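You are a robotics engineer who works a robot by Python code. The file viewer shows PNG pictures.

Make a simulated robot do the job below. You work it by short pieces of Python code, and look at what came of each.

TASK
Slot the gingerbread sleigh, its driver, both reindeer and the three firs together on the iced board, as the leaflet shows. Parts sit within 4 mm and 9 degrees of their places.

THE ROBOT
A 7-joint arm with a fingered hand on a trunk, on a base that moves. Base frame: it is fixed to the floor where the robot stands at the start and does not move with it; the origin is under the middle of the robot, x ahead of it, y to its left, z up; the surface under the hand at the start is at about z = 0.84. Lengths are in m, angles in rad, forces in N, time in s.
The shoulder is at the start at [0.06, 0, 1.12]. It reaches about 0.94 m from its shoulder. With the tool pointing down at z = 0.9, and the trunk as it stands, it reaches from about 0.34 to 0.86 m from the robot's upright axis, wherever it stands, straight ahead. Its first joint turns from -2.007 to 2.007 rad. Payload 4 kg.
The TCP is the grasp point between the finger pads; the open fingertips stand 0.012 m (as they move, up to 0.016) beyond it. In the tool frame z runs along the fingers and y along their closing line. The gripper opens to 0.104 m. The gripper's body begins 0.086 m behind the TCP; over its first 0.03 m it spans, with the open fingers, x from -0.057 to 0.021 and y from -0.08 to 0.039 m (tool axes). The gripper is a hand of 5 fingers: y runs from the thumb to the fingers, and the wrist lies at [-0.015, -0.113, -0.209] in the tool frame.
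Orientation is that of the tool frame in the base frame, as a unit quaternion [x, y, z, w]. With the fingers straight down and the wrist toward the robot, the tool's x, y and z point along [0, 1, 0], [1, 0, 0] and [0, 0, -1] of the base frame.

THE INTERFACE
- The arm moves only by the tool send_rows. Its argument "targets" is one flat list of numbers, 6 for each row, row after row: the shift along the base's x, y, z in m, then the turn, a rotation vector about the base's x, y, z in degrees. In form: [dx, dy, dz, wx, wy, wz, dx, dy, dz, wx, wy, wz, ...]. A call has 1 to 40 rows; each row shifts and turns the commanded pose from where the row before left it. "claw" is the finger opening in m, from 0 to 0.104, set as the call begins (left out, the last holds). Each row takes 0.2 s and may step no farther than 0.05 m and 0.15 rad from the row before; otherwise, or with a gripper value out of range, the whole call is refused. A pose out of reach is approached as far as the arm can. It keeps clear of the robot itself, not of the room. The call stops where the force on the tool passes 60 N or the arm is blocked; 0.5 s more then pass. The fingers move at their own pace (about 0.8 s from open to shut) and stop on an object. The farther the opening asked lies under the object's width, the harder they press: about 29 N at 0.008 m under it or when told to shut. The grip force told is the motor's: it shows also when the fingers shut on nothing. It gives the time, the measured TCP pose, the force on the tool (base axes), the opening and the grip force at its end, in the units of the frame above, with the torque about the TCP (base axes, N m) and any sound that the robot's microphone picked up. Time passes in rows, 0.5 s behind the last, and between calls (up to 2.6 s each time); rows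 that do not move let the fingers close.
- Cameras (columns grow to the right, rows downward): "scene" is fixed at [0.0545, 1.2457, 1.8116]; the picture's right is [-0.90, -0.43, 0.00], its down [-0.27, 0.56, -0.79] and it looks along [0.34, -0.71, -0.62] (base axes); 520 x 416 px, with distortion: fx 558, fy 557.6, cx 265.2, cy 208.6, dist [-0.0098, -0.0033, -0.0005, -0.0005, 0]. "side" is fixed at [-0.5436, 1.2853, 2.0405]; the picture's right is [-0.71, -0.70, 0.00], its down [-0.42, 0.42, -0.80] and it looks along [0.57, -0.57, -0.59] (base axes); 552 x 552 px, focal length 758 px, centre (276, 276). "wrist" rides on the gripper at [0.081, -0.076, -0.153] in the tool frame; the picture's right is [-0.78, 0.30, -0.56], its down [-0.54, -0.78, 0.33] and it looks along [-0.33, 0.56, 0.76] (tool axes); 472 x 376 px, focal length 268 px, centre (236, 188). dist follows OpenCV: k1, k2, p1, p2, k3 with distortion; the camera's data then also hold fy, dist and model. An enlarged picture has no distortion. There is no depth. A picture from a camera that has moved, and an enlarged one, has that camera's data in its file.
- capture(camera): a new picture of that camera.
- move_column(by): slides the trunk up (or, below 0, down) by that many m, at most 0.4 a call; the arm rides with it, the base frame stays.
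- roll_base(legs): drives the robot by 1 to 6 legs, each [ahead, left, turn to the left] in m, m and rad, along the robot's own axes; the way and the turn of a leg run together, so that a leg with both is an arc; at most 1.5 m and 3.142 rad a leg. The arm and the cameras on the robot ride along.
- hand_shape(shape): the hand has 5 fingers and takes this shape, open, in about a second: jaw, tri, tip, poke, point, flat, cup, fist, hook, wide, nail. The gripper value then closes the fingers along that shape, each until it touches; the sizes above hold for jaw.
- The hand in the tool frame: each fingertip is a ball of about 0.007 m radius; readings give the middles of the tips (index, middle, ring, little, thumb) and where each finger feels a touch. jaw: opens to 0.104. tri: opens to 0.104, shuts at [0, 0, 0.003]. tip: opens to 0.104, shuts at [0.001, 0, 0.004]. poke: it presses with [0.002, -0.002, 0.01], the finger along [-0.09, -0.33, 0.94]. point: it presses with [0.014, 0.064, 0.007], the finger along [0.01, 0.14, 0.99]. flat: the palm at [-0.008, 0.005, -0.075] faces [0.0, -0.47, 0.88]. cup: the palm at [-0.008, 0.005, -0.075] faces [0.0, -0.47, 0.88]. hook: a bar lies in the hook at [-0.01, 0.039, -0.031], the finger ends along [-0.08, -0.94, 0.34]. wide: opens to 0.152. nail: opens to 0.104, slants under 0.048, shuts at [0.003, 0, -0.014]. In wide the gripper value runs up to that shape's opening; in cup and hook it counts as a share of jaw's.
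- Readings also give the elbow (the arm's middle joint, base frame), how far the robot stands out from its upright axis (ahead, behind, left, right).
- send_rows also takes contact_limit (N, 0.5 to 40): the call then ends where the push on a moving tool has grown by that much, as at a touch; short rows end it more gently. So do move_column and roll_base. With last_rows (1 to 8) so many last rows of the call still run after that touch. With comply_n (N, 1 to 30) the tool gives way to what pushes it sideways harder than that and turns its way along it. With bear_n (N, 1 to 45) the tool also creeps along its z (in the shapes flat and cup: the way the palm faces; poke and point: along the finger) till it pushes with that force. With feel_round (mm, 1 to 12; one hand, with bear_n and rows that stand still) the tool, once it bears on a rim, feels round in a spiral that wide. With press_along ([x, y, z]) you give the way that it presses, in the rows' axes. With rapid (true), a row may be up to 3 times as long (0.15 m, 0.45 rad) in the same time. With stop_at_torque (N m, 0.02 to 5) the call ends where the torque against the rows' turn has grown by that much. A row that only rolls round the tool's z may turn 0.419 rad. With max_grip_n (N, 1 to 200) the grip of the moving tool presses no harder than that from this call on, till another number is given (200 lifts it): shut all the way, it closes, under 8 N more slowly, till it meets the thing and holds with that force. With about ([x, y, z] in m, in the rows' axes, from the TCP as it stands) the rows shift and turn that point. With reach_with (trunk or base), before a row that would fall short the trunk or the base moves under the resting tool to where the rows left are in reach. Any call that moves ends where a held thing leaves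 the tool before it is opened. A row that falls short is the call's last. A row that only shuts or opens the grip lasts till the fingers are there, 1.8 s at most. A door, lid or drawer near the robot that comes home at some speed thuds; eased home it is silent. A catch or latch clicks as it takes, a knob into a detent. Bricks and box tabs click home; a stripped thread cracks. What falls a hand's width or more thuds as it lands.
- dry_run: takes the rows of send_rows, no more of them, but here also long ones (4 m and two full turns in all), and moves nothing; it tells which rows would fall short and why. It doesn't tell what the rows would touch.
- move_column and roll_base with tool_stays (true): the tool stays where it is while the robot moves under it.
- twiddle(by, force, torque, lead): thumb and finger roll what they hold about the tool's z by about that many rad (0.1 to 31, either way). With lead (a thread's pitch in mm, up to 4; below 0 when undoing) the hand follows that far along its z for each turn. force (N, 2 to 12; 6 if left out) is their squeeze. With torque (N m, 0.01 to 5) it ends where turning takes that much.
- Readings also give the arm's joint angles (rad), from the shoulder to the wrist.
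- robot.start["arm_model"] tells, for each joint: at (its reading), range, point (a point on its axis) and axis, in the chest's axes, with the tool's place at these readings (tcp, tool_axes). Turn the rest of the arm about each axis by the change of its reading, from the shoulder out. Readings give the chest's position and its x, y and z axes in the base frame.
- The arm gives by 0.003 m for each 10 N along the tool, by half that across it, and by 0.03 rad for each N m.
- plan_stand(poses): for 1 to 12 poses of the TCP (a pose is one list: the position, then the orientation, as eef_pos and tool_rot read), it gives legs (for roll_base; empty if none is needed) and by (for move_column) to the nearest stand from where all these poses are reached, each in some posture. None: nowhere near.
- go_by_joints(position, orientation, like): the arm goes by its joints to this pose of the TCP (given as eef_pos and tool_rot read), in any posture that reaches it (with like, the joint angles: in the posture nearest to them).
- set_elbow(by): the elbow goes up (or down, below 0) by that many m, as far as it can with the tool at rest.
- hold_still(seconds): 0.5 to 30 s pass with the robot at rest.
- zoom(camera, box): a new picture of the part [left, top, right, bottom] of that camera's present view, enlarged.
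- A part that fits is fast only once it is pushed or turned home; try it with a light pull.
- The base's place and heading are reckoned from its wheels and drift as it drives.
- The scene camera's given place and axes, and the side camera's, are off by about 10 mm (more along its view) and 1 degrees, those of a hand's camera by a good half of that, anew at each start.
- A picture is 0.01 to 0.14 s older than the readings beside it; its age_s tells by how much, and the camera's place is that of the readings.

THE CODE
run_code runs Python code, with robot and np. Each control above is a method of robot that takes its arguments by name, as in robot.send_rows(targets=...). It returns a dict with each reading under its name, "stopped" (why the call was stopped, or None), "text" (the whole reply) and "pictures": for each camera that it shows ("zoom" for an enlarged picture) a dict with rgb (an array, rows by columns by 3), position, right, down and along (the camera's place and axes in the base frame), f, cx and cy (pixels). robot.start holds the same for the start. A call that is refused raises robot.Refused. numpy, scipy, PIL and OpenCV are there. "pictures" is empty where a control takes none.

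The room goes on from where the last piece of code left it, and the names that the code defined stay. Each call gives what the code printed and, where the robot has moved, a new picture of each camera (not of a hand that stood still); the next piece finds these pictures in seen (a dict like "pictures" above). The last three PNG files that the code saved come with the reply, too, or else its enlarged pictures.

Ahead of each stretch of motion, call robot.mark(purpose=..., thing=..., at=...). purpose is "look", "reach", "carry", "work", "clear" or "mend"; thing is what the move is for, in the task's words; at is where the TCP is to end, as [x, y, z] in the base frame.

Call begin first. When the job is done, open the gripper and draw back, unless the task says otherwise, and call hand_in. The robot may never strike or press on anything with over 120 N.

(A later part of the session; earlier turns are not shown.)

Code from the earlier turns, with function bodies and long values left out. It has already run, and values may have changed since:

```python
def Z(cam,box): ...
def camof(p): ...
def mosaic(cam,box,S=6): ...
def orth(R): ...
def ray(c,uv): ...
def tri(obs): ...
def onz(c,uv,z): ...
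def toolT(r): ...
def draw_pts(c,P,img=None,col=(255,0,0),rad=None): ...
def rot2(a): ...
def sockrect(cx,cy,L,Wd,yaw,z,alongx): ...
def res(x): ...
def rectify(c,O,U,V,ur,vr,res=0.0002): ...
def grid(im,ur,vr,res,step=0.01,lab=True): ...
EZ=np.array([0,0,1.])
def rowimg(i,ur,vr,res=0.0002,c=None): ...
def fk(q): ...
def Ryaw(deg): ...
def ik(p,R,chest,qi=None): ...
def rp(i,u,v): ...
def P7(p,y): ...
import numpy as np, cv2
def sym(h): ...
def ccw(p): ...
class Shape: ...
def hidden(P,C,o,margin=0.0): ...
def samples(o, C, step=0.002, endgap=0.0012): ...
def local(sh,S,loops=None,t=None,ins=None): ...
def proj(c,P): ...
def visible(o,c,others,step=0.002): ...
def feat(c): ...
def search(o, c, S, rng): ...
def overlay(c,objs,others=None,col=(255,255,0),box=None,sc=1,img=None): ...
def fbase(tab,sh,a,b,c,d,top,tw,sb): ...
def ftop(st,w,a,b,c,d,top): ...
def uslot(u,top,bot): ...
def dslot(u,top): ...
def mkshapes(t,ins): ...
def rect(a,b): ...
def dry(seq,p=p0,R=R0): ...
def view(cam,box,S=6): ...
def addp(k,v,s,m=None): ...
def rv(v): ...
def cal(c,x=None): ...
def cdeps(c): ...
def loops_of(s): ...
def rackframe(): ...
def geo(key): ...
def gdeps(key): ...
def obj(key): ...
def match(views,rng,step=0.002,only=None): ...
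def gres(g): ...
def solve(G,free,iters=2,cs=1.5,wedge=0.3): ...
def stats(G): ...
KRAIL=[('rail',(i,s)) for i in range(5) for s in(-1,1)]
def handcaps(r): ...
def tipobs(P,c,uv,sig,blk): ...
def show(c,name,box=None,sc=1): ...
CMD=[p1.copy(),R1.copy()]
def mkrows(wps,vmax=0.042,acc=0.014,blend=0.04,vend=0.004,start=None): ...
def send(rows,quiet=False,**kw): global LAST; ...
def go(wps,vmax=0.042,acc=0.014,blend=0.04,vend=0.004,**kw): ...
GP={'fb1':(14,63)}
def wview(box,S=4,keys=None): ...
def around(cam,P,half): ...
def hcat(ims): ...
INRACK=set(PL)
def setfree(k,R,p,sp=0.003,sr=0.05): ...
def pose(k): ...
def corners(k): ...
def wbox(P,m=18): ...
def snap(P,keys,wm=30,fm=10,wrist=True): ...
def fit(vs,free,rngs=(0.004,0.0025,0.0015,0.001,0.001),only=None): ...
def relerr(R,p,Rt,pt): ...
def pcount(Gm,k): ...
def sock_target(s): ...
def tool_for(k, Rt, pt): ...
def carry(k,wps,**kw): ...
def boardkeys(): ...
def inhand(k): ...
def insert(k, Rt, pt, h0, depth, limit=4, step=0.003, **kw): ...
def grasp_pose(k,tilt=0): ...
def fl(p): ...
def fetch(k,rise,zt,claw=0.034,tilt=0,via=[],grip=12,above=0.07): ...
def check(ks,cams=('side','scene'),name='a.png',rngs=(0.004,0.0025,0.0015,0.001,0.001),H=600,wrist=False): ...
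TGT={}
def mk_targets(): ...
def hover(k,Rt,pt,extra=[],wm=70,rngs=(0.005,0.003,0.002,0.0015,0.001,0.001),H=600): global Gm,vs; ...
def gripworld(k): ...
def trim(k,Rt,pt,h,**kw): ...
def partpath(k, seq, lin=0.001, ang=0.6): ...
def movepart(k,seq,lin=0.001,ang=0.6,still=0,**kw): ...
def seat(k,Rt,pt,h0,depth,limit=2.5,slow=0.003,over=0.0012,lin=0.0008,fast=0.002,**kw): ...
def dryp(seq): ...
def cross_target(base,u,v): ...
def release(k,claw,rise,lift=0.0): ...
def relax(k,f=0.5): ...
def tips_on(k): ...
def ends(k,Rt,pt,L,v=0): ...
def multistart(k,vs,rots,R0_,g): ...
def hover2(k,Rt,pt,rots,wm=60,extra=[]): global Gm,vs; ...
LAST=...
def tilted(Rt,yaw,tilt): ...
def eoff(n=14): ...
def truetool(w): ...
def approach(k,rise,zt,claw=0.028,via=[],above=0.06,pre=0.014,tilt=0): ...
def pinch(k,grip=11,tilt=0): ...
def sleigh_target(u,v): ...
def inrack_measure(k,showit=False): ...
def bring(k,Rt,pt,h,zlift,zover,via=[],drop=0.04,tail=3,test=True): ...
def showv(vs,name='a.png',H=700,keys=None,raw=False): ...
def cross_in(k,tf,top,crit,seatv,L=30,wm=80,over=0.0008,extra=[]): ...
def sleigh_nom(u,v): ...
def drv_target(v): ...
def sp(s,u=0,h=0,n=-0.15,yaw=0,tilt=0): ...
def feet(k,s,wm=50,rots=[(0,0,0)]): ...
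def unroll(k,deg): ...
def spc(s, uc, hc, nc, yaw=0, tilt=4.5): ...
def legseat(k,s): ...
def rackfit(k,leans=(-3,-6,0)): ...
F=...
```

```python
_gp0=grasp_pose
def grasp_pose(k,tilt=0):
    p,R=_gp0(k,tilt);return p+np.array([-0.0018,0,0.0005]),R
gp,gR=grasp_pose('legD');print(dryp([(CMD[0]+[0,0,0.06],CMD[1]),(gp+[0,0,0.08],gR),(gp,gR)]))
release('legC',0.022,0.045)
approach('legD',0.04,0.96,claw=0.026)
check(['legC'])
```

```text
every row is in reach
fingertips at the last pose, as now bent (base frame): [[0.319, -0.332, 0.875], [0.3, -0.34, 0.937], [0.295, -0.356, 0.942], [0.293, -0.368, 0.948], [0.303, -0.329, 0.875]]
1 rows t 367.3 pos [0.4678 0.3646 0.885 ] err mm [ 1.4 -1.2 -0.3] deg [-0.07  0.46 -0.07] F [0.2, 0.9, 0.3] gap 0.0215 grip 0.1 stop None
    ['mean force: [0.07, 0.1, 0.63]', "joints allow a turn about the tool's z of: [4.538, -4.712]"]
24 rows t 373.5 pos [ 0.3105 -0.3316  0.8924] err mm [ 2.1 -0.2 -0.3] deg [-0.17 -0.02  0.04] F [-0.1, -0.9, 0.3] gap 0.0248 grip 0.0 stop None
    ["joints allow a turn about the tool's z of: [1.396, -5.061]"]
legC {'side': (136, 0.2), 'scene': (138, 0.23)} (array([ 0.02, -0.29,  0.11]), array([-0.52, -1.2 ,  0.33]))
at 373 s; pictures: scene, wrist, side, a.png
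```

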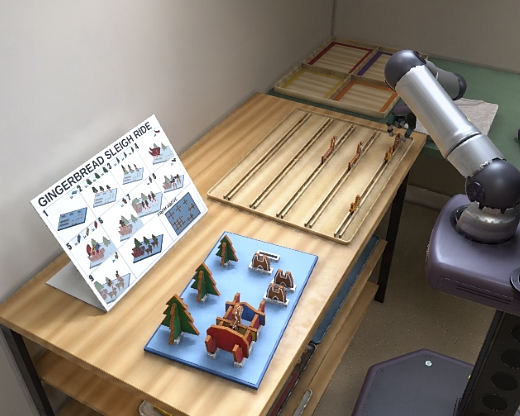

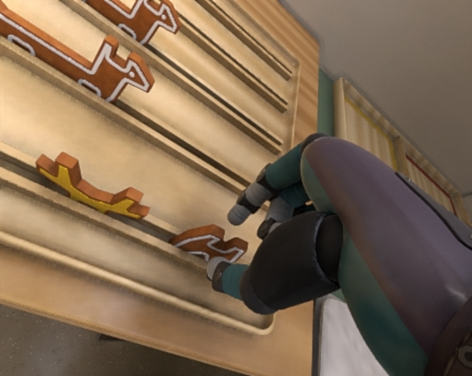

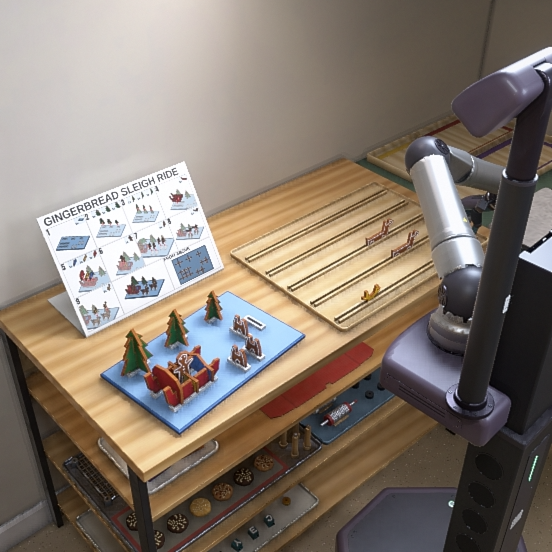

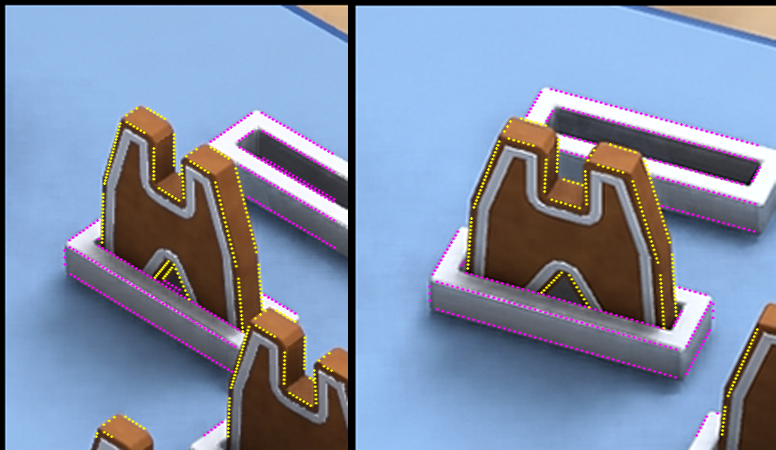

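```python
pinch('legD',11.5)
rackfit('legD');tips_on('legD')
e,a=relerr(*pose('legD'),obj(('rack','legD'))['R'],obj(('rack','legD'))['p'])
assert abs(a[2])<3 and abs(a[1])<3 and LAST['grip_force']>9 and 'touch' in LAST['text']
relax('legD',0.8)
Rt,pt=sp('L4',0,0,n=0,yaw=0,tilt=5)
bring('legD',Rt,pt,0.006,0.085,0.04,drop=0.025)
F=feet('legD','L4',rots=[(0,0,0),(0,5,0),(0,-5,0),(4,0,0),(-4,0,0)])
```

```text
to go [ -0.6   1.5 -13.9] by reading [ -1.5  -0.1 -13.9] {'w115': (232, 0.11)}
3 rows t 374.5 pos [ 0.309  -0.3315  0.8799] err mm [ 1.2 -1.6  1. ] deg [-0.17 -0.02  0.04] F [-0.1, 0.4, -0.2] gap 0.0248 grip 0.1 stop None
    ["joints allow a turn about the tool's z of: [1.222, -5.061]"]
1 rows t 376.0 pos [ 0.3091 -0.3313  0.8795] err mm [ 1.3 -1.4  0.6] deg [-0.17 -0.02  0.04] F [1.0, -0.1, -0.9] gap 0.0035 grip 11.5 stop None
    ['mean force: [0.08, -0.03, 0.08]', 'touch: [[0.002, 0.0044, 0.0025], -, -, -, [-0.0004, -0.0031, 0.0031]]', "joints allow a turn about the tool's z of: [1.222, -5.061]"]
106 -3 {'w116': (81, 0.1), 'scene': (44, 0.07)} (array([ 0.1 ,  0.47, -0.24]), array([-0.12,  0.39,  0.56])) (array([-0.7, -0.7, 34.4]), array([ 5.12, -0.55, -4.71]))
tips in part frame [[ 0.7 31.4 -7.5]
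 [ 0.9 31.6  8.7]] [0.0008, 0.008, 0.0043] [-0.0007, -0.008, 0.0026] ['touch: [[0.002, 0.0044, 0.0025], -, -, -, [-0.0004, -0.0031, 0.0031]]']
touch [[-0.8 32.9 -3.8]
 [ 1.  31.6  3.7]]
25 rows t 382.3 pos [0.4663 0.3173 0.9029] err mm [-0.1 -0.7 -0.2] deg [-0.15 -0.07 -0.09] F [0.6, 0.6, -0.4] gap 0.0038 grip 11.2 stop None
    ['touch: [[0.0004, 0.0039, 0.003], -, -, -, [0.0011, -0.0031, 0.0033]]', "joints allow a turn about the tool's z of: [4.887, -4.712]"]
best (np.int64(299), (0, 5, 0)) {'w117': (94, 0.15), 'side': (127, 0.16), 'scene': (124, 0.19)}
ERR (array([-2.13,  6.68,  0.67]), array([ 0.8 , -2.94,  4.69])) inhand (array([ 1.3, -3.6, 33.9]), array([ 4.33, -0.35, -1.43]))
feet [[-25.52, 4.77, -0.54], [-12.58, 5.83, 0.13], [8.32, 7.54, 1.22], [21.26, 8.6, 1.89]]
at 382 s; pictures: scene, wrist, side, b.png, a.png
```

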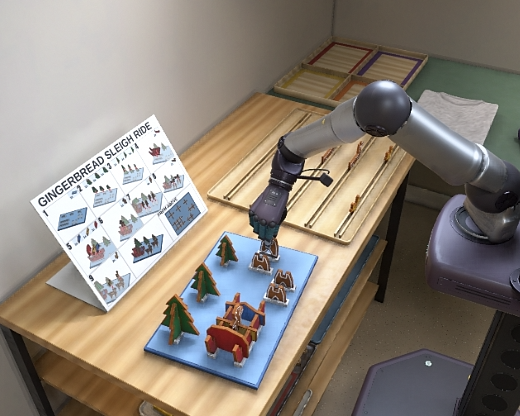

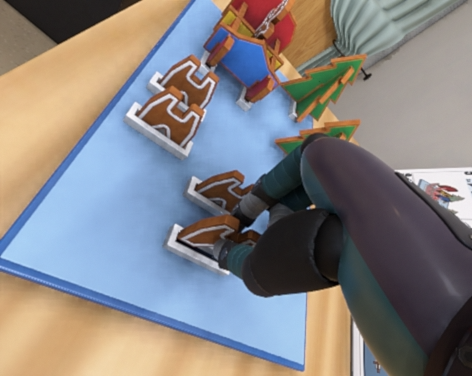

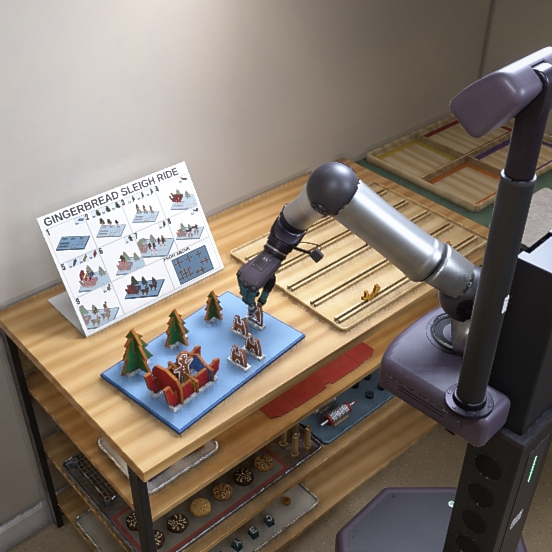

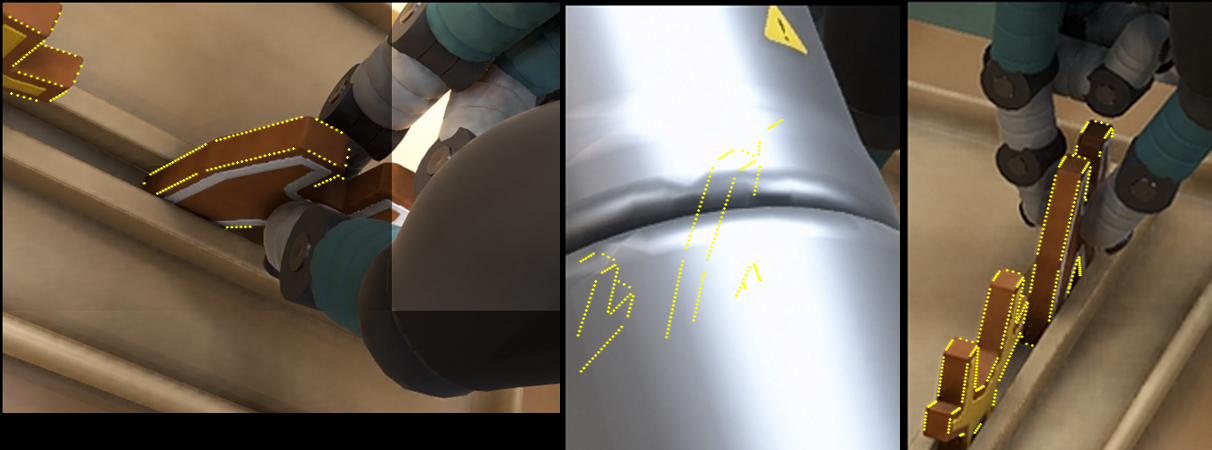

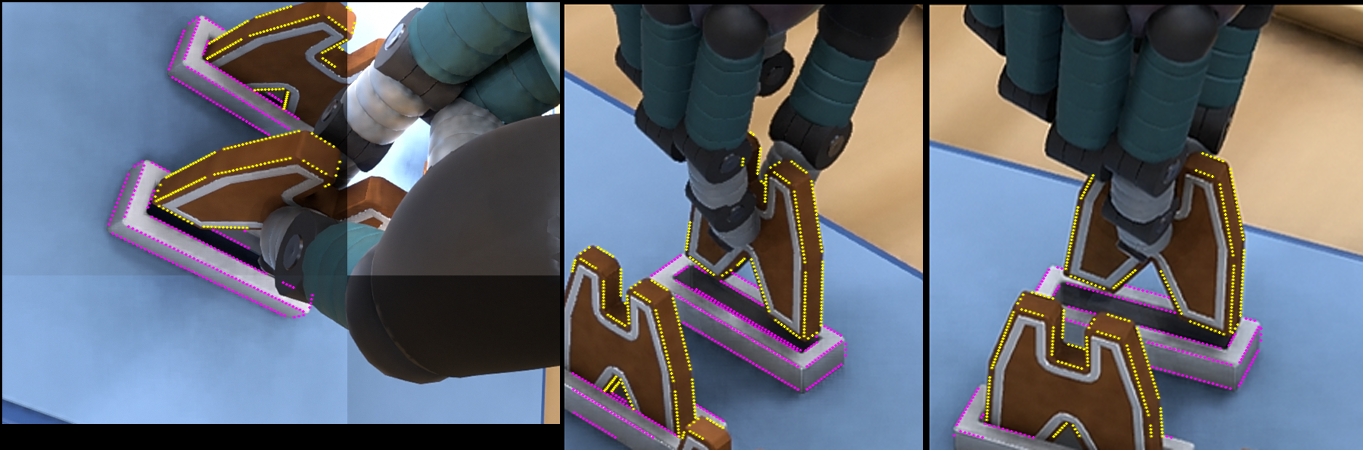

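```python
r=movepart('legD',[(*spc('L4',-23.0,2.2,0.0,yaw=-0.5,tilt=5.2),0.0008)],ang=1.2,still=1,contact_limit=2.5)
F=feet('legD','L4',rots=[(0,0,0),(0,3,0),(0,-3,0)])
def dip(k,s):
    e,a=relerr(*pose(k),*sock_target(s));yaw=a[1]
    r=movepart(k,[(*spc(s,np.clip(F[0,0],-23.3,-22.3),1.7,0.0-0.15*F[0,2],yaw=yaw,tilt=a[2]),0.0005),(*spc(s,-23.0,0.1,-0.15*F[0,2],yaw=yaw*0.7,tilt=5.1),0.0008),(*spc(s,-23.6,-0.9,0.0,yaw=0.0,tilt=5),0.0006)],ang=0.9,still=1,contact_limit=2.5)
    return feet(k,s,rots=[(0,0,0),(0,3,0),(0,0,-3)])
if abs(F[0,2])<0.9 and F[0,1]>1.5 and abs(F[3,2])<2: F=dip('legD','L4')
```

```text
6 rows t 383.8 pos [0.4692 0.3182 0.8991] err mm [ 0.6 -0.9 -1.6] deg [-0.03  0.63 -0.33] F [0.2, -0.4, -0.3] gap 0.0038 grip 12.0 stop None
    ['touch: [[0.0016, 0.0033, 0.0031], -, -, -, [0.0007, -0.0029, 0.0029]]', "joints allow a turn about the tool's z of: [4.887, -4.538]"]
best (np.int64(306), (0, 0, 0)) {'w118': (96, 0.14), 'side': (122, 0.16), 'scene': (127, 0.17)}
ERR (array([0.61, 3.9 , 0.28]), array([-0.04,  1.83,  5.21])) inhand (array([ 1.2, -3.7, 34.4]), array([ 4.25, -0.28, -3.75]))
feet [[-22.78, 1.77, 1.03], [-9.84, 2.95, 0.61], [11.06, 4.85, -0.06], [24.0, 6.04, -0.47]]
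at 384 s; pictures: scene, wrist, side, a.png
```

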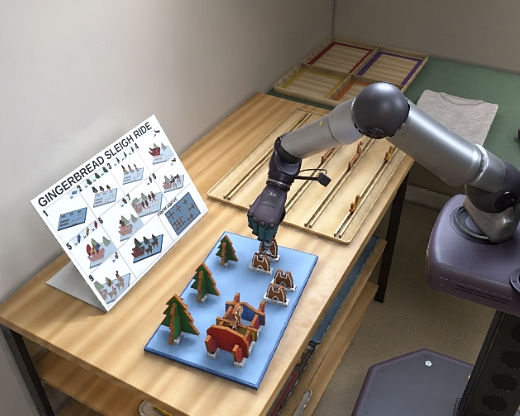

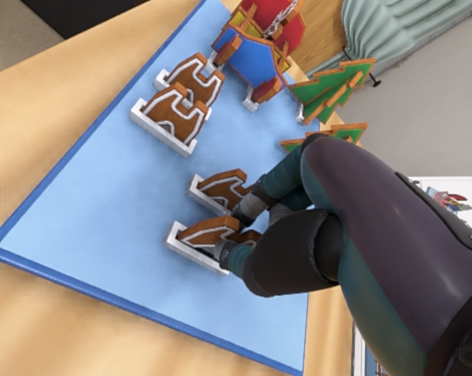

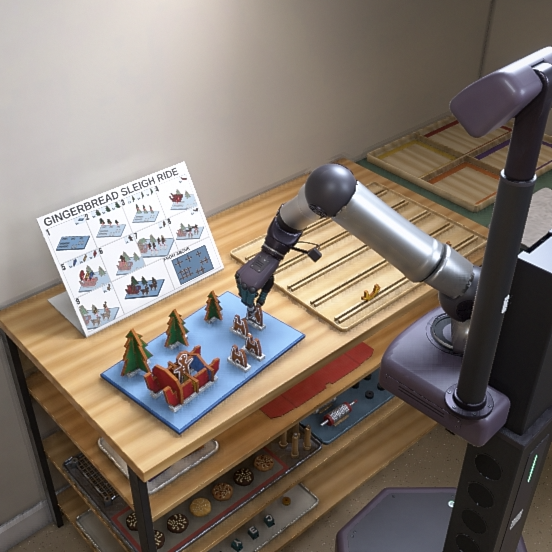

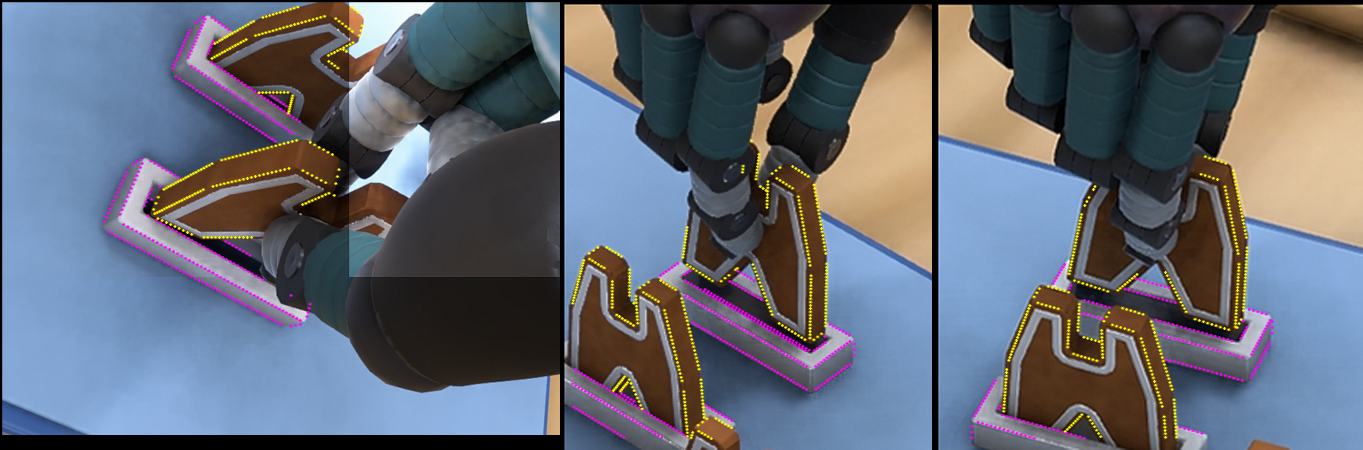

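```python
s='L4';k='legD'
r=movepart(k,[(*spc(s,-22.9,1.6,0.1,yaw=0.3,tilt=5.2),0.0004),(*spc(s,-23.0,0.8,-0.2,yaw=0.1,tilt=5.2),0.0004),(*spc(s,-23.6,-0.9,-0.1,yaw=0.0,tilt=5),0.0007)],ang=0.9,still=1,contact_limit=2.5)
F=feet(k,s,rots=[(0,0,0),(0,3,0),(0,0,-3),(0,-3,-4)])
```

```text
9 rows t 385.8 pos [0.4686 0.3176 0.8973] err mm [ 0.7 -1.8 -0.7] deg [-0.07  0.    0.1 ] F [0.2, -0.9, -0.3] gap 0.0038 grip 11.1 stop None
    ['touch: [[0.001, 0.0045, 0.0034], -, -, -, [-0.0002, -0.003, 0.0029]]', "joints allow a turn about the tool's z of: [4.887, -4.712]"]
best (np.int64(298), (0, 3, 0)) {'w119': (96, 0.15), 'side': (123, 0.17), 'scene': (125, 0.15)}
ERR (array([-0.11,  1.35, -0.  ]), array([-0.12,  0.46,  5.4 ])) inhand (array([ 1.1, -3.8, 34.2]), array([ 4.34, -0.66, -4.23]))
feet [[-23.5, -0.86, 0.19], [-10.56, 0.36, 0.08], [10.34, 2.34, -0.09], [23.29, 3.56, -0.19]]
at 386 s; pictures: scene, wrist, side, a.png
```

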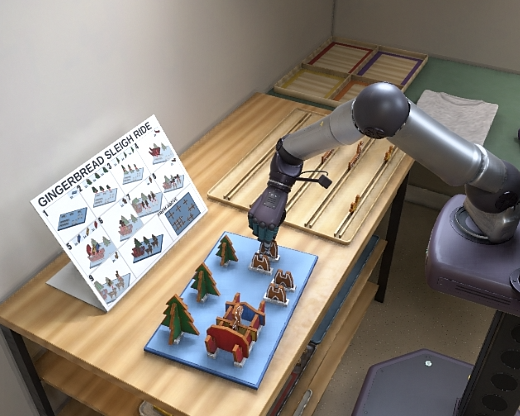

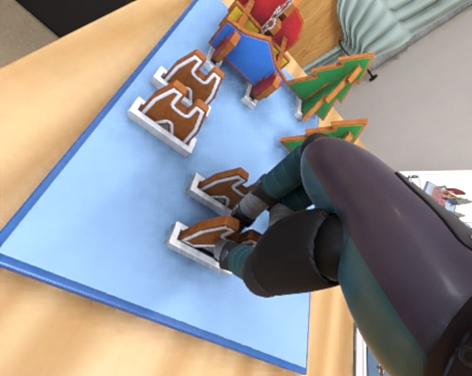

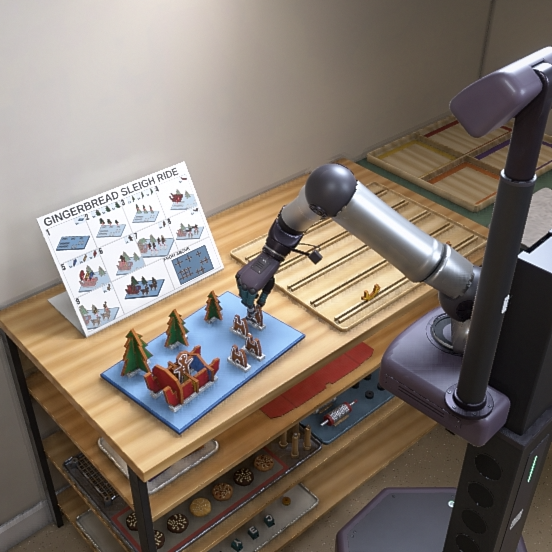

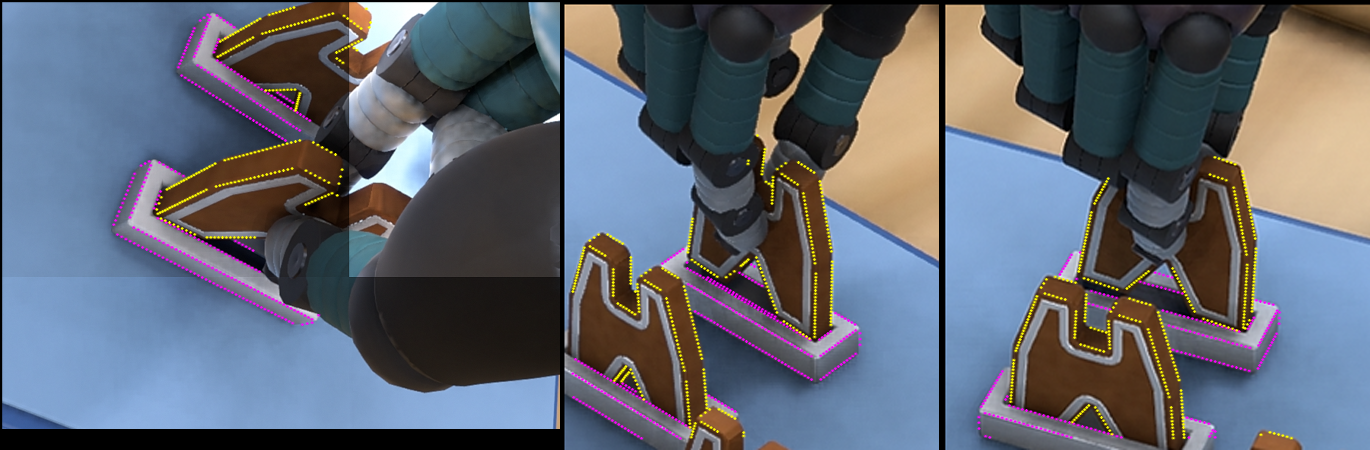

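```python
r=movepart(k,[(*spc(s,-23.7,-2.6,0.35,yaw=0.3,tilt=5.3),0.0007),(*spc(s,-23.9,-4.2,0.3,yaw=0.3,tilt=4.2),0.0007)],ang=1.0,still=1,contact_limit=2.5)
F=feet(k,s,rots=[(0,0,0),(0,0,3),(0,0,-3)])
if F[:,1].max()<0.6: F=legseat(k,s)
```

```text
7 rows t 387.4 pos [0.4698 0.3178 0.8928] err mm [ 1.5 -1.4 -1.4] deg [-0.12 -0.04 -0.15] F [-0.3, 0.0, -0.4] gap 0.0038 grip 11.9 stop None
    ['touch: [[0.0005, 0.0043, 0.0032], -, -, -, [-0.0001, -0.0032, 0.0031]]', "joints allow a turn about the tool's z of: [4.887, -4.712]"]
best (np.int64(288), (0, 0, -3)) {'w120': (91, 0.12), 'side': (114, 0.16), 'scene': (112, 0.16)}
ERR (array([-0.28, -2.41,  0.44]), array([ 0.42, -0.19,  4.33])) inhand (array([ 0.8, -4. , 34.1]), array([ 3.94, -0.8 , -3.74]))
feet [[-23.71, -4.18, 0.36], [-10.75, -3.2, 0.4], [10.19, -1.62, 0.48], [23.16, -0.64, 0.52]]
9 rows t 389.9 pos [0.4704 0.3182 0.8871] err mm [-0.6 -1.7 -0.4] deg [-0.13  0.26 -0.1 ] F [0.3, -1.1, 1.6] gap 0.0038 grip 11.6 stop None
    ['touch: [[0.0008, 0.0042, 0.003], -, -, -, [0.0008, -0.002, 0.0026]]', "joints allow a turn about the tool's z of: [4.712, -4.712]"]
best (np.int64(224), (0, 0, -3)) {'w121': (75, 0.12), 'side': (96, 0.11), 'scene': (85, 0.16)}
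ERR (array([ 0.13, -8.67, -0.28]), array([-0.51, -0.48,  0.07])) inhand (array([ 0.7, -3.6, 33.7]), array([ 4.44, -0.89, -3.56]))
feet [[-23.37, -8.71, -0.47], [-10.37, -8.69, -0.37], [10.62, -8.66, -0.19], [23.62, -8.64, -0.08]]
at 390 s; pictures: scene, wrist, side, a.png
```

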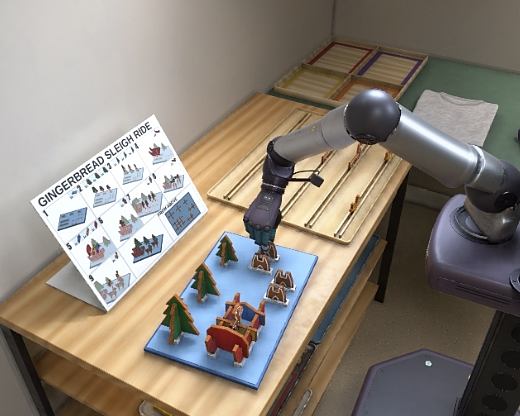

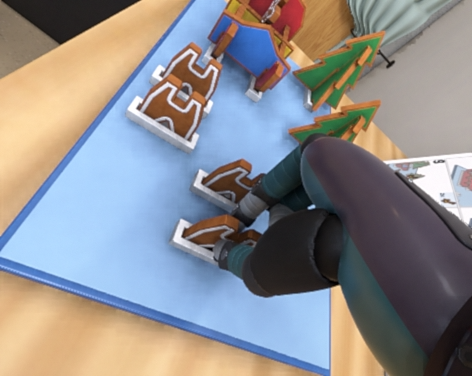

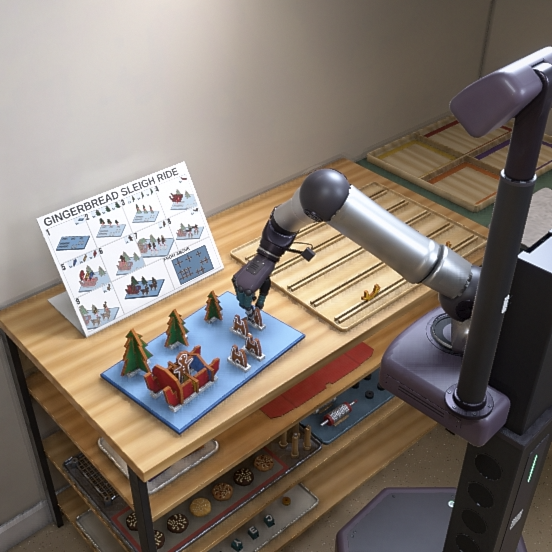

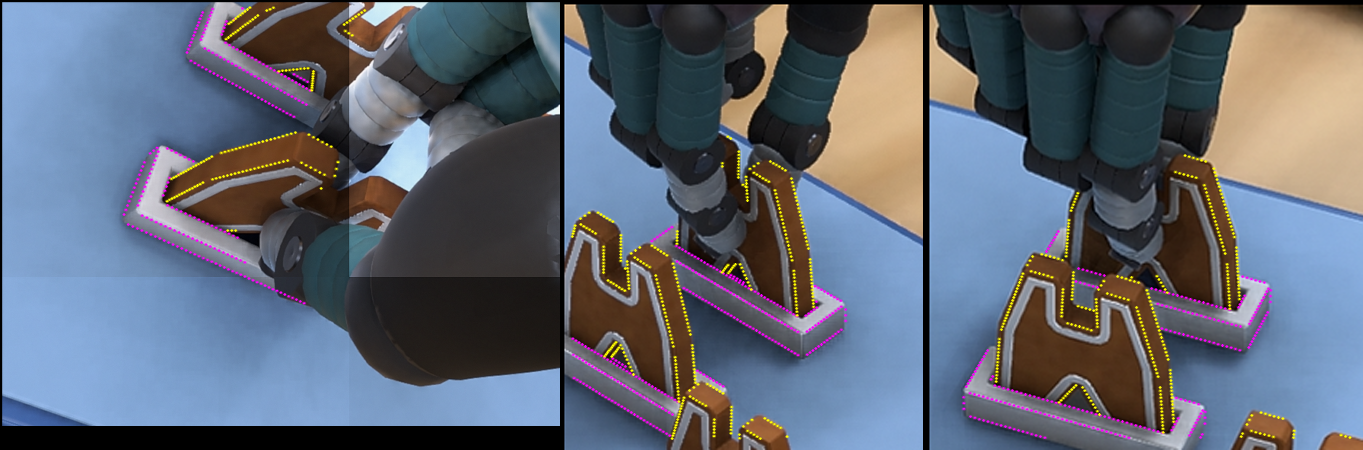

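```python
def body_target(legs,v):
    (R1_,p1_),(R2_,p2_)=pose(legs[0]),pose(legs[1])
    a=p1_+R1_@np.array([0,v,0])/1000;b=p2_+R2_@np.array([0,v,0])/1000;x=b-a;x[2]=0;x/=np.linalg.norm(x)
    return np.c_[x,EZ,np.cross(x,EZ)],(a+b)/2
LEGS={'bodyB':('legC','legD'),'bodyA':('legB','legA')}
for k in LEGS:
    GP[k]=(-3.5,21.5);TGT[k]=body_target(LEGS[k],25.4);print(TGT[k])
    gp,gR=grasp_pose(k,20);o=obj(('rack',k));D=TGT[k][0]@o['R'].T;tp=TGT[k][1]+D@(gp-o['p']);tR=D@gR
    print(gp,np.round(gR,3),tp)
    print(dryp([(CMD[0]+[0,0,0.06],CMD[1]),(gp+[0,0,0.08],gR),(gp,gR),(gp+[0,0,0.1],gR),(tp+[0,0,0.08],tR),(tp,tR)]))
print(np.linalg.norm(pose('legC')[1]-pose('legD')[1]))
```

```text
(array([[ 0.0606,  0.    , -0.9982],
       [-0.9982,  0.    , -0.0606],
       [ 0.    ,  1.    ,  0.    ]]), array([0.4683, 0.3426, 0.879 ]))
[ 0.4038 -0.1803  0.8696] [[ 0.134  0.989  0.065]
 [ 0.932 -0.103 -0.349]
 [-0.338  0.107 -0.935]] [0.4674 0.3463 0.9045]
every row is in reach
fingertips at the last pose, as now bent (base frame): [[0.476, 0.345, 0.9], [0.458, 0.357, 0.961], [0.455, 0.344, 0.973], [0.455, 0.334, 0.981], [0.46, 0.345, 0.899]]
(array([[ 0.0449,  0.    , -0.999 ],
       [-0.999 ,  0.    , -0.0449],
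       [ 0.    ,  1.    ,  0.    ]]), array([0.394 , 0.4182, 0.8788]))
[ 0.4892 -0.1768  0.8696] [[ 0.134  0.989  0.065]
 [ 0.932 -0.103 -0.349]
 [-0.338  0.107 -0.935]] [0.3932 0.4219 0.9044]
every row is in reach
fingertips at the last pose, as now bent (base frame): [[0.402, 0.42, 0.9], [0.384, 0.433, 0.961], [0.381, 0.419, 0.973], [0.38, 0.409, 0.981], [0.386, 0.421, 0.899]]
0.04763850809217364
at 390 s; pictures: scene, wrist, side
```

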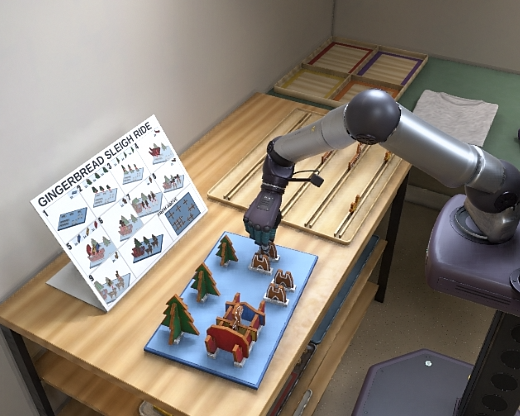

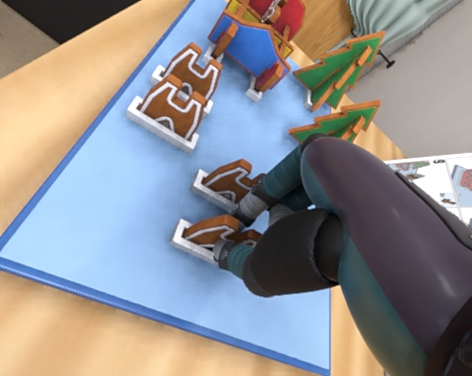

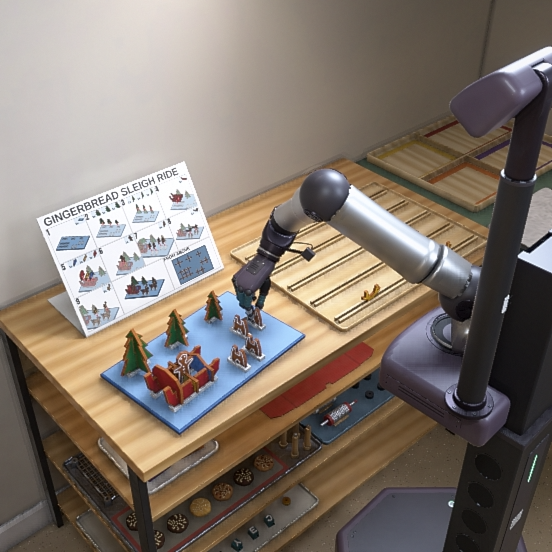

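```python
release('legD',0.022,0.045)
approach('bodyB',0.04,0.965,claw=0.026,tilt=20,above=0.07)
check(['legB','legA','legC','legD'])
o=obj(('rack','bodyB'));l=o['sh'].loops[0];P=np.c_[l,0*l[:,0]]@o['R'].T+o['p']
v2=[around(c,np.vstack([P,P+[0,0,0.03]]),8) for c in('side','scene')]
for c in v2: c['keys']=[('rack','bodyB')]
showv(v2,'b.png',450)
```

```text
1 rows t 391.3 pos [0.4704 0.3181 0.8866] err mm [-0.6 -1.8 -0.9] deg [-0.13  0.26 -0.1 ] F [-0.1, -0.3, 0.2] gap 0.0239 grip 0.0 stop None
    ['mean force: [0.06, 0.07, 0.65]', "joints allow a turn about the tool's z of: [4.712, -4.712]"]
21 rows t 396.7 pos [ 0.4037 -0.1796  0.8829] err mm [ 0.6 -0.4 -1.1] deg [ 0.02  0.08 -0.06] F [-1.0, -0.1, 0.2] gap 0.0271 grip 0.1 stop None
    ["joints allow a turn about the tool's z of: [4.189, -5.411]"]
legB {'side': (139, 0.18), 'scene': (139, 0.26)} (array([ 0.28, -0.31,  0.2 ]), array([-0.26, -0.57,  0.24]))
legA {'side': (139, 0.19), 'scene': (138, 0.21)} (array([-0.33, -0.34,  0.25]), array([-0.39, -0.02,  0.16]))
legC {'side': (136, 0.21), 'scene': (138, 0.22)} (array([-0.  , -0.31,  0.11]), array([-0.53, -1.15,  0.33]))
legD {'side': (139, 0.18), 'scene': (134, 0.19)} (array([-0.05, -0.45, -0.1 ]), array([-0.32, -0.99,  0.13]))
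at 397 s; pictures: scene, wrist, side, a.png, b.png
```

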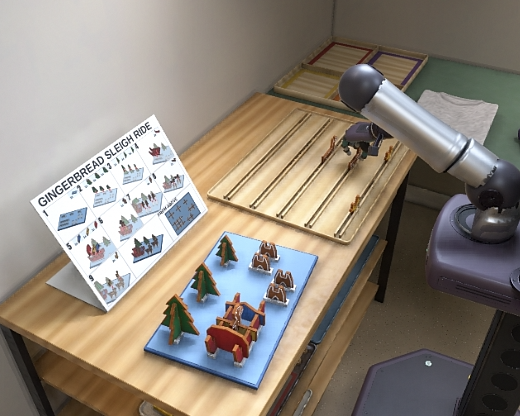

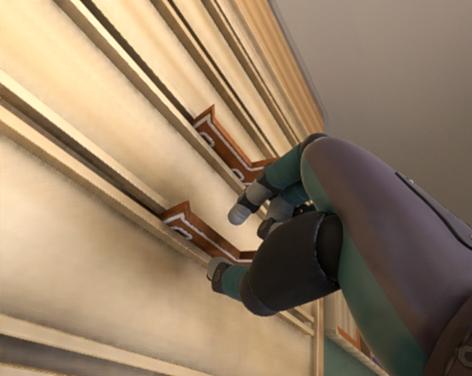

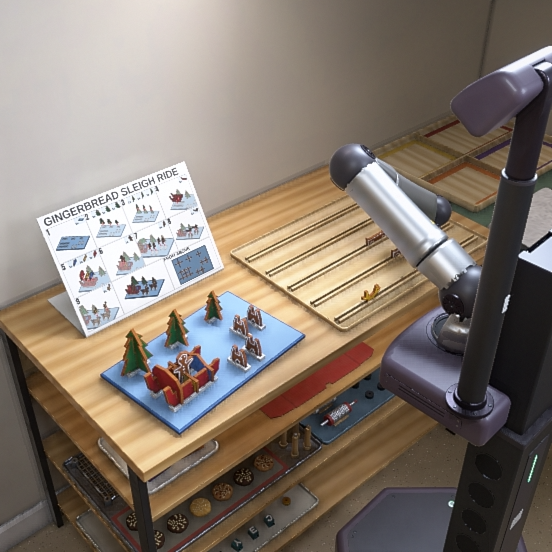

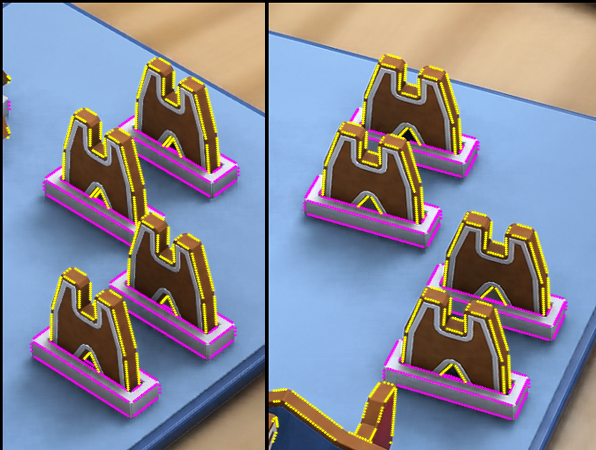

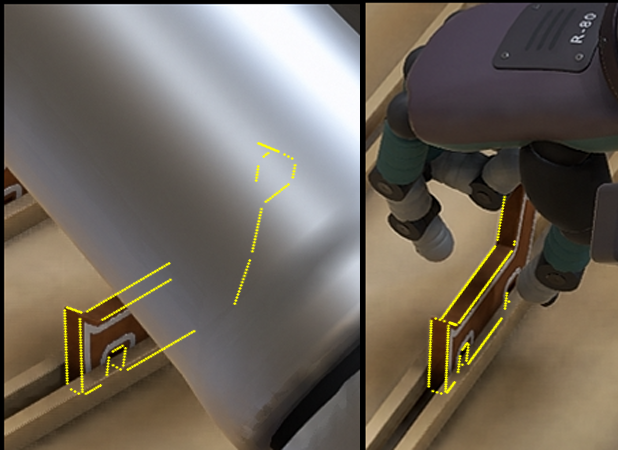

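```python
def pinch2(k,grip=11.5,tilt=0):
    gp,gR=grasp_pose(k,tilt);o=obj(('rack',k));l=o['sh'].loops[0]
    w=wview(wbox(np.c_[l,0*l[:,0]]@o['R'].T+o['p'],60),4,KRAIL+[('rack',j) for j in INRACK])
    Gw,sd=fit([w],[],(0.003,0.002,0.001,0.001));tp,tR=truetool(w);d=gp-tp;d2=gp-toolT(LAST)[0]
    print('to go',np.round(d*1000,1),'by reading',np.round(d2*1000,1),stats(Gw))
    assert np.linalg.norm(d[:2])<0.006 and np.linalg.norm(d-d2)<0.004
    dz=d[2];r=send([np.r_[d[:2]*0.6,dz*0.35,0,0,0],np.r_[d[:2]*0.4,dz*0.3,0,0,0],[0,0,dz*0.2,0,0,0],[0,0,dz*0.15,0,0,0]],contact_limit=2.5)
    assert not r['stopped'] and 'touch:' not in r['text']
    r=send([[0]*6],claw=0.0,max_grip_n=grip)
    INRACK.discard(k);setfree(k,o['R'],o['p']);return r
pinch2('bodyB',11.5,20)
rackfit('bodyB');tips_on('bodyB')
```

```text
to go [  1.1  -0.3 -13. ] by reading [  0.1  -0.7 -13.3] {'w122': (266, 0.14)}
4 rows t 398.0 pos [ 0.4048 -0.1807  0.8702] err mm [ 0.6 -1.1 -0.7] deg [ 0.02  0.08 -0.06] F [0.3, 0.8, -0.9] gap 0.0271 grip 0.0 stop None
    ["joints allow a turn about the tool's z of: [4.189, -5.411]"]
1 rows t 399.6 pos [ 0.4045 -0.1807  0.8702] err mm [ 0.3 -1.1 -0.7] deg [-0.06 -0.02 -0.21] F [-1.2, 0.8, 0.6] gap 0.0038 grip 11.7 stop None
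    ['mean force: [-0.37, 0.11, 0.09]', 'touch: [[0.0008, 0.0046, 0.0033], -, -, -, [0.0001, -0.0036, 0.0032]]', "joints allow a turn about the tool's z of: [4.189, -5.411]"]
241 0 {'w123': (95, 0.13), 'side': (70, 0.12), 'scene': (104, 0.05)} (array([-0.42,  0.65, -0.27]), array([-2.85, -0.02, -1.08])) (array([ 5.1, -2.1, 25.9]), array([ 8.56, 20.98, -3.82]))
tips in part frame [[-2.3 23.2 -7.5]
 [-2.2 21.3  9.2]] [0.0006, 0.0085, 0.0036] [-0.0004, -0.0083, 0.0032] ['touch: [[0.0008, 0.0046, 0.0033], -, -, -, [0.0001, -0.0036, 0.0032]]']
touch [[-2.7 22.8 -3.6]
 [-2.5 21.8  4.5]]
at 400 s; pictures: scene, wrist, side, b.png
```

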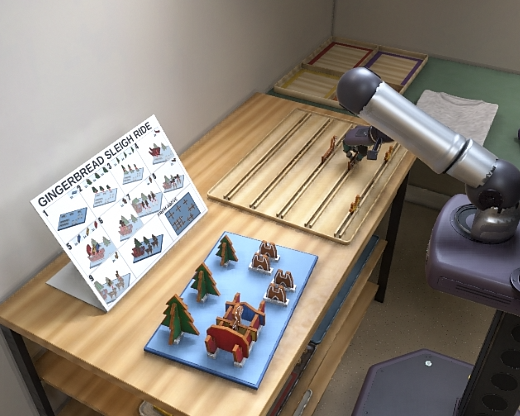

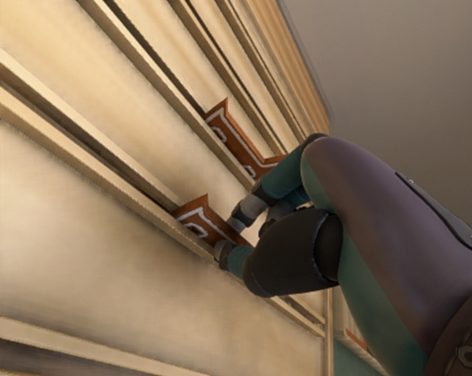

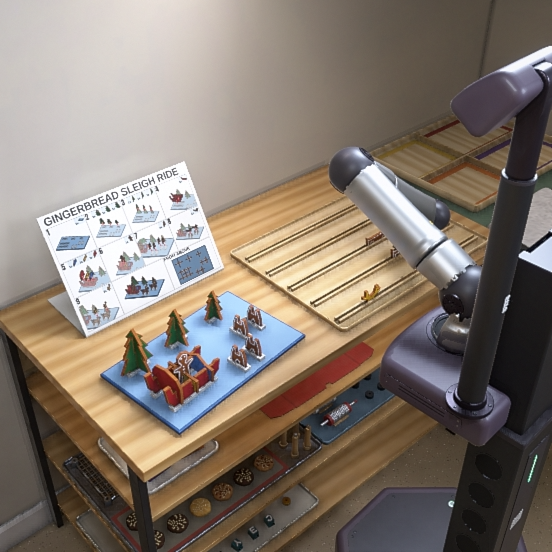

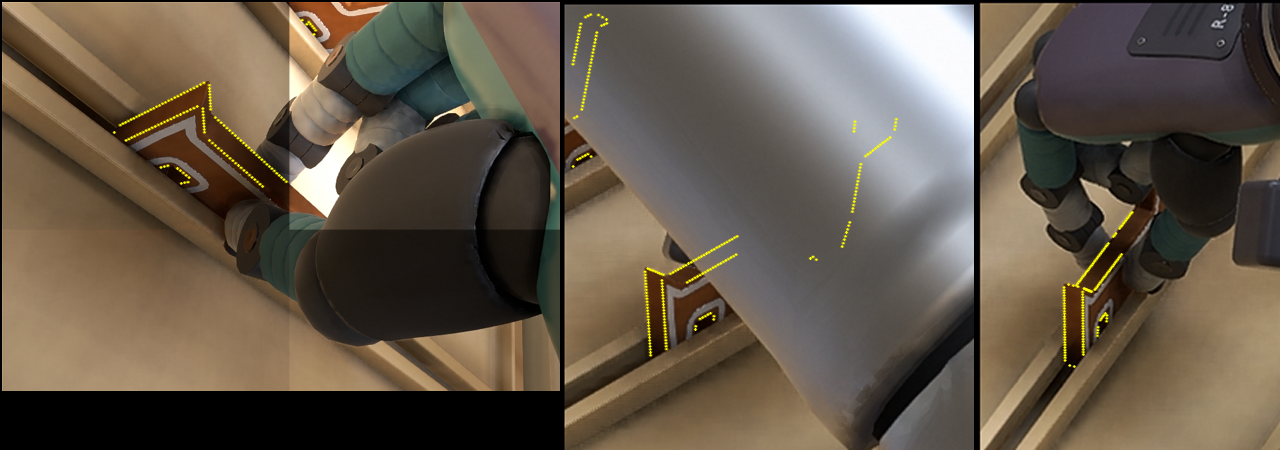

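```python
k='bodyB';relax(k,0.7)
tf=lambda v:body_target(LEGS['bodyB'],v)
TGT[k]=tf(25.4)
Rt,pt=tf(51.4)
bring(k,Rt,pt,0.004,0.08,0.035,drop=0.02)
hover2(k,Rt,pt,[(0,0,0),(0,4,0),(0,-4,0),(0,0,-3)],wm=60);ends(k,Rt,pt,24)
```

```text
21 rows t 404.8 pos [0.4665 0.3465 0.934 ] err mm [ 0.5 -0.6 -0.7] deg [0.29 0.04 0.08] F [-0.2, 0.3, -0.3] gap 0.0045 grip 11.8 stop None
    ['touch: [[0.0008, 0.0033, 0.0035], -, -, -, [-0.0001, -0.0029, 0.0031]]', "joints allow a turn about the tool's z of: [2.967, -4.014]"]
best (np.int64(284), (0, 0, 0)) {'w124': (121, 0.11), 'side': (73, 0.16), 'scene': (129, 0.07)}
ERR (array([-1.02,  5.42,  0.55]), array([-1.17,  0.07,  0.03])) inhand (array([ 5.6, -1.6, 24.1]), array([ 7.73, 20.98, -3.76]))
ends [[-25.02, 5.41, 0.58], [22.98, 5.43, 0.52]]
at 405 s; pictures: scene, wrist, side, a.png
```

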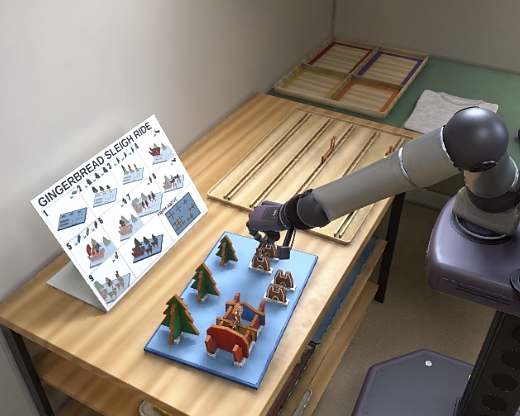

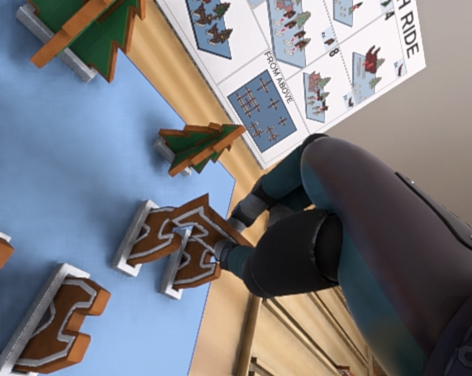

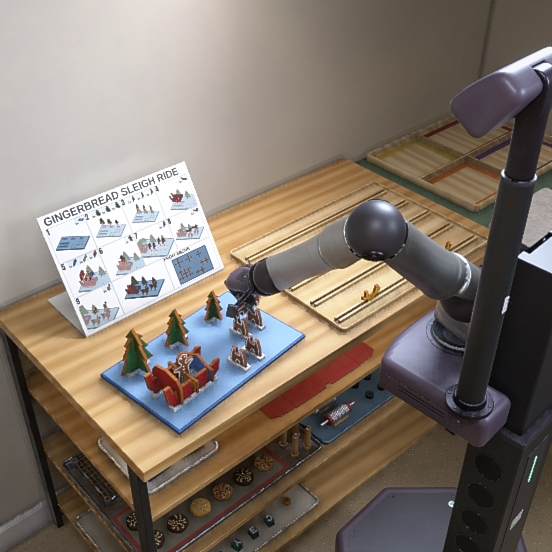

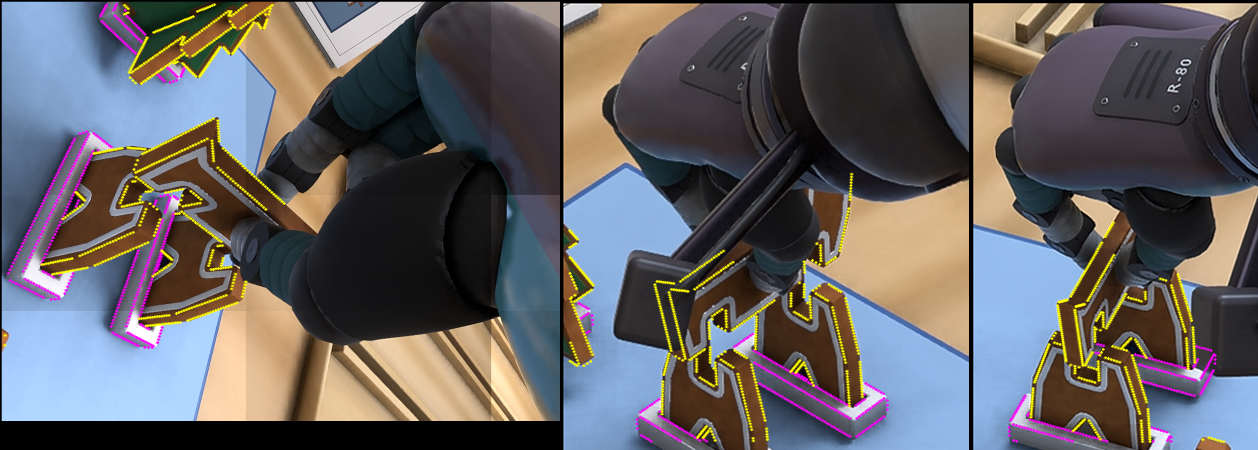

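```python
z=robot.zoom(camera='wrist',box=[215,55,315,160])
z2=robot.zoom(camera='wrist',box=[170,0,290,85])
z3=robot.zoom(camera='side',box=[115,262,170,305])
```

```text
at 405 s; pictures: 1572_zoom.png, 1573_zoom.png, 1574_zoom.png
```

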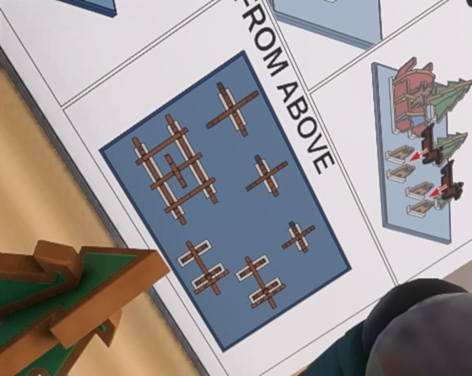

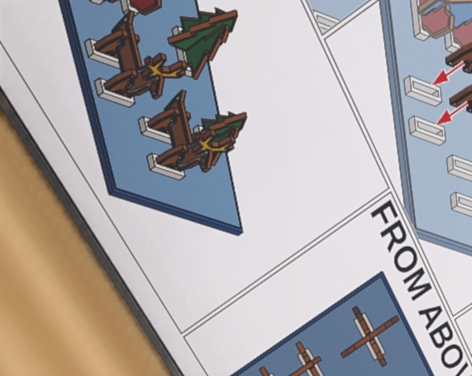

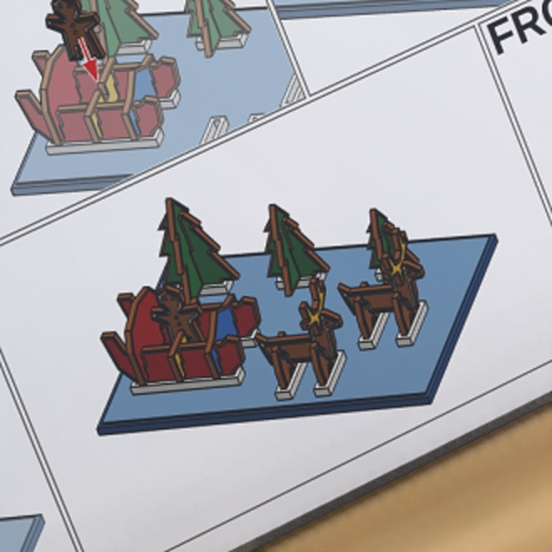

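```python
cross_in(k,tf,51.4,39.4,25.4,L=24,wm=60)
```

```text
8 rows t 406.7 pos [0.4652 0.3452 0.9189] err mm [-0.9 -0.7 -0.9] deg [ 0.26 -0.17  0.37] F [0.7, -0.2, -0.3] gap 0.0045 grip 11.3 stop None
    ['touch: [[0.0009, 0.0042, 0.0029], -, -, -, [-0.0004, -0.0027, 0.0034]]', "joints allow a turn about the tool's z of: [2.967, -0.698]"]
best (np.int64(248), (0, 0, 0)) {'w125': (119, 0.11), 'side': (45, 0.18), 'scene': (124, 0.09)}
ERR (array([0.31, 2.79, 0.09]), array([ 0.19,  0.12, -0.01])) inhand (array([ 5.2, -1.6, 23.9]), array([ 7.52, 21.  , -3.85]))
ends [[-23.69, 2.79, 0.14], [24.31, 2.79, 0.03]]
12 rows t 409.8 pos [0.4665 0.3455 0.9042] err mm [ 0.1 -0.7  2. ] deg [ 0.4  -0.23 -0.12] F [-0.8, -1.0, -0.1] gap 0.0042 grip 11.5 stop stopped in row 12: the force on the tool changed by as much as was asked; the commanded pose now lies on the row's line, as far along as the tool got
    ['touch: [[0.0023, 0.0045, 0.0024], -, -, -, [0.0011, -0.0034, 0.0029]]', "joints allow a turn about the tool's z of: [2.967, -0.698]", "stopped in row 12: the force on the tool changed by as much as was asked; the commanded pose now lies on the row's line, as far along as the tool got"]
best (np.int64(185), (0, 0, -3)) {'w126': (100, 0.12), 'side': (27, 0.4), 'scene': (85, 0.11)}
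ERR (array([-1.02,  0.83, -0.43]), array([0.05, 1.35, 0.04])) inhand (array([ 6.7, -1.5, 23.7]), array([ 7.44, 20.67, -5.37]))
at 410 s; pictures: scene, wrist, side, a.png
```

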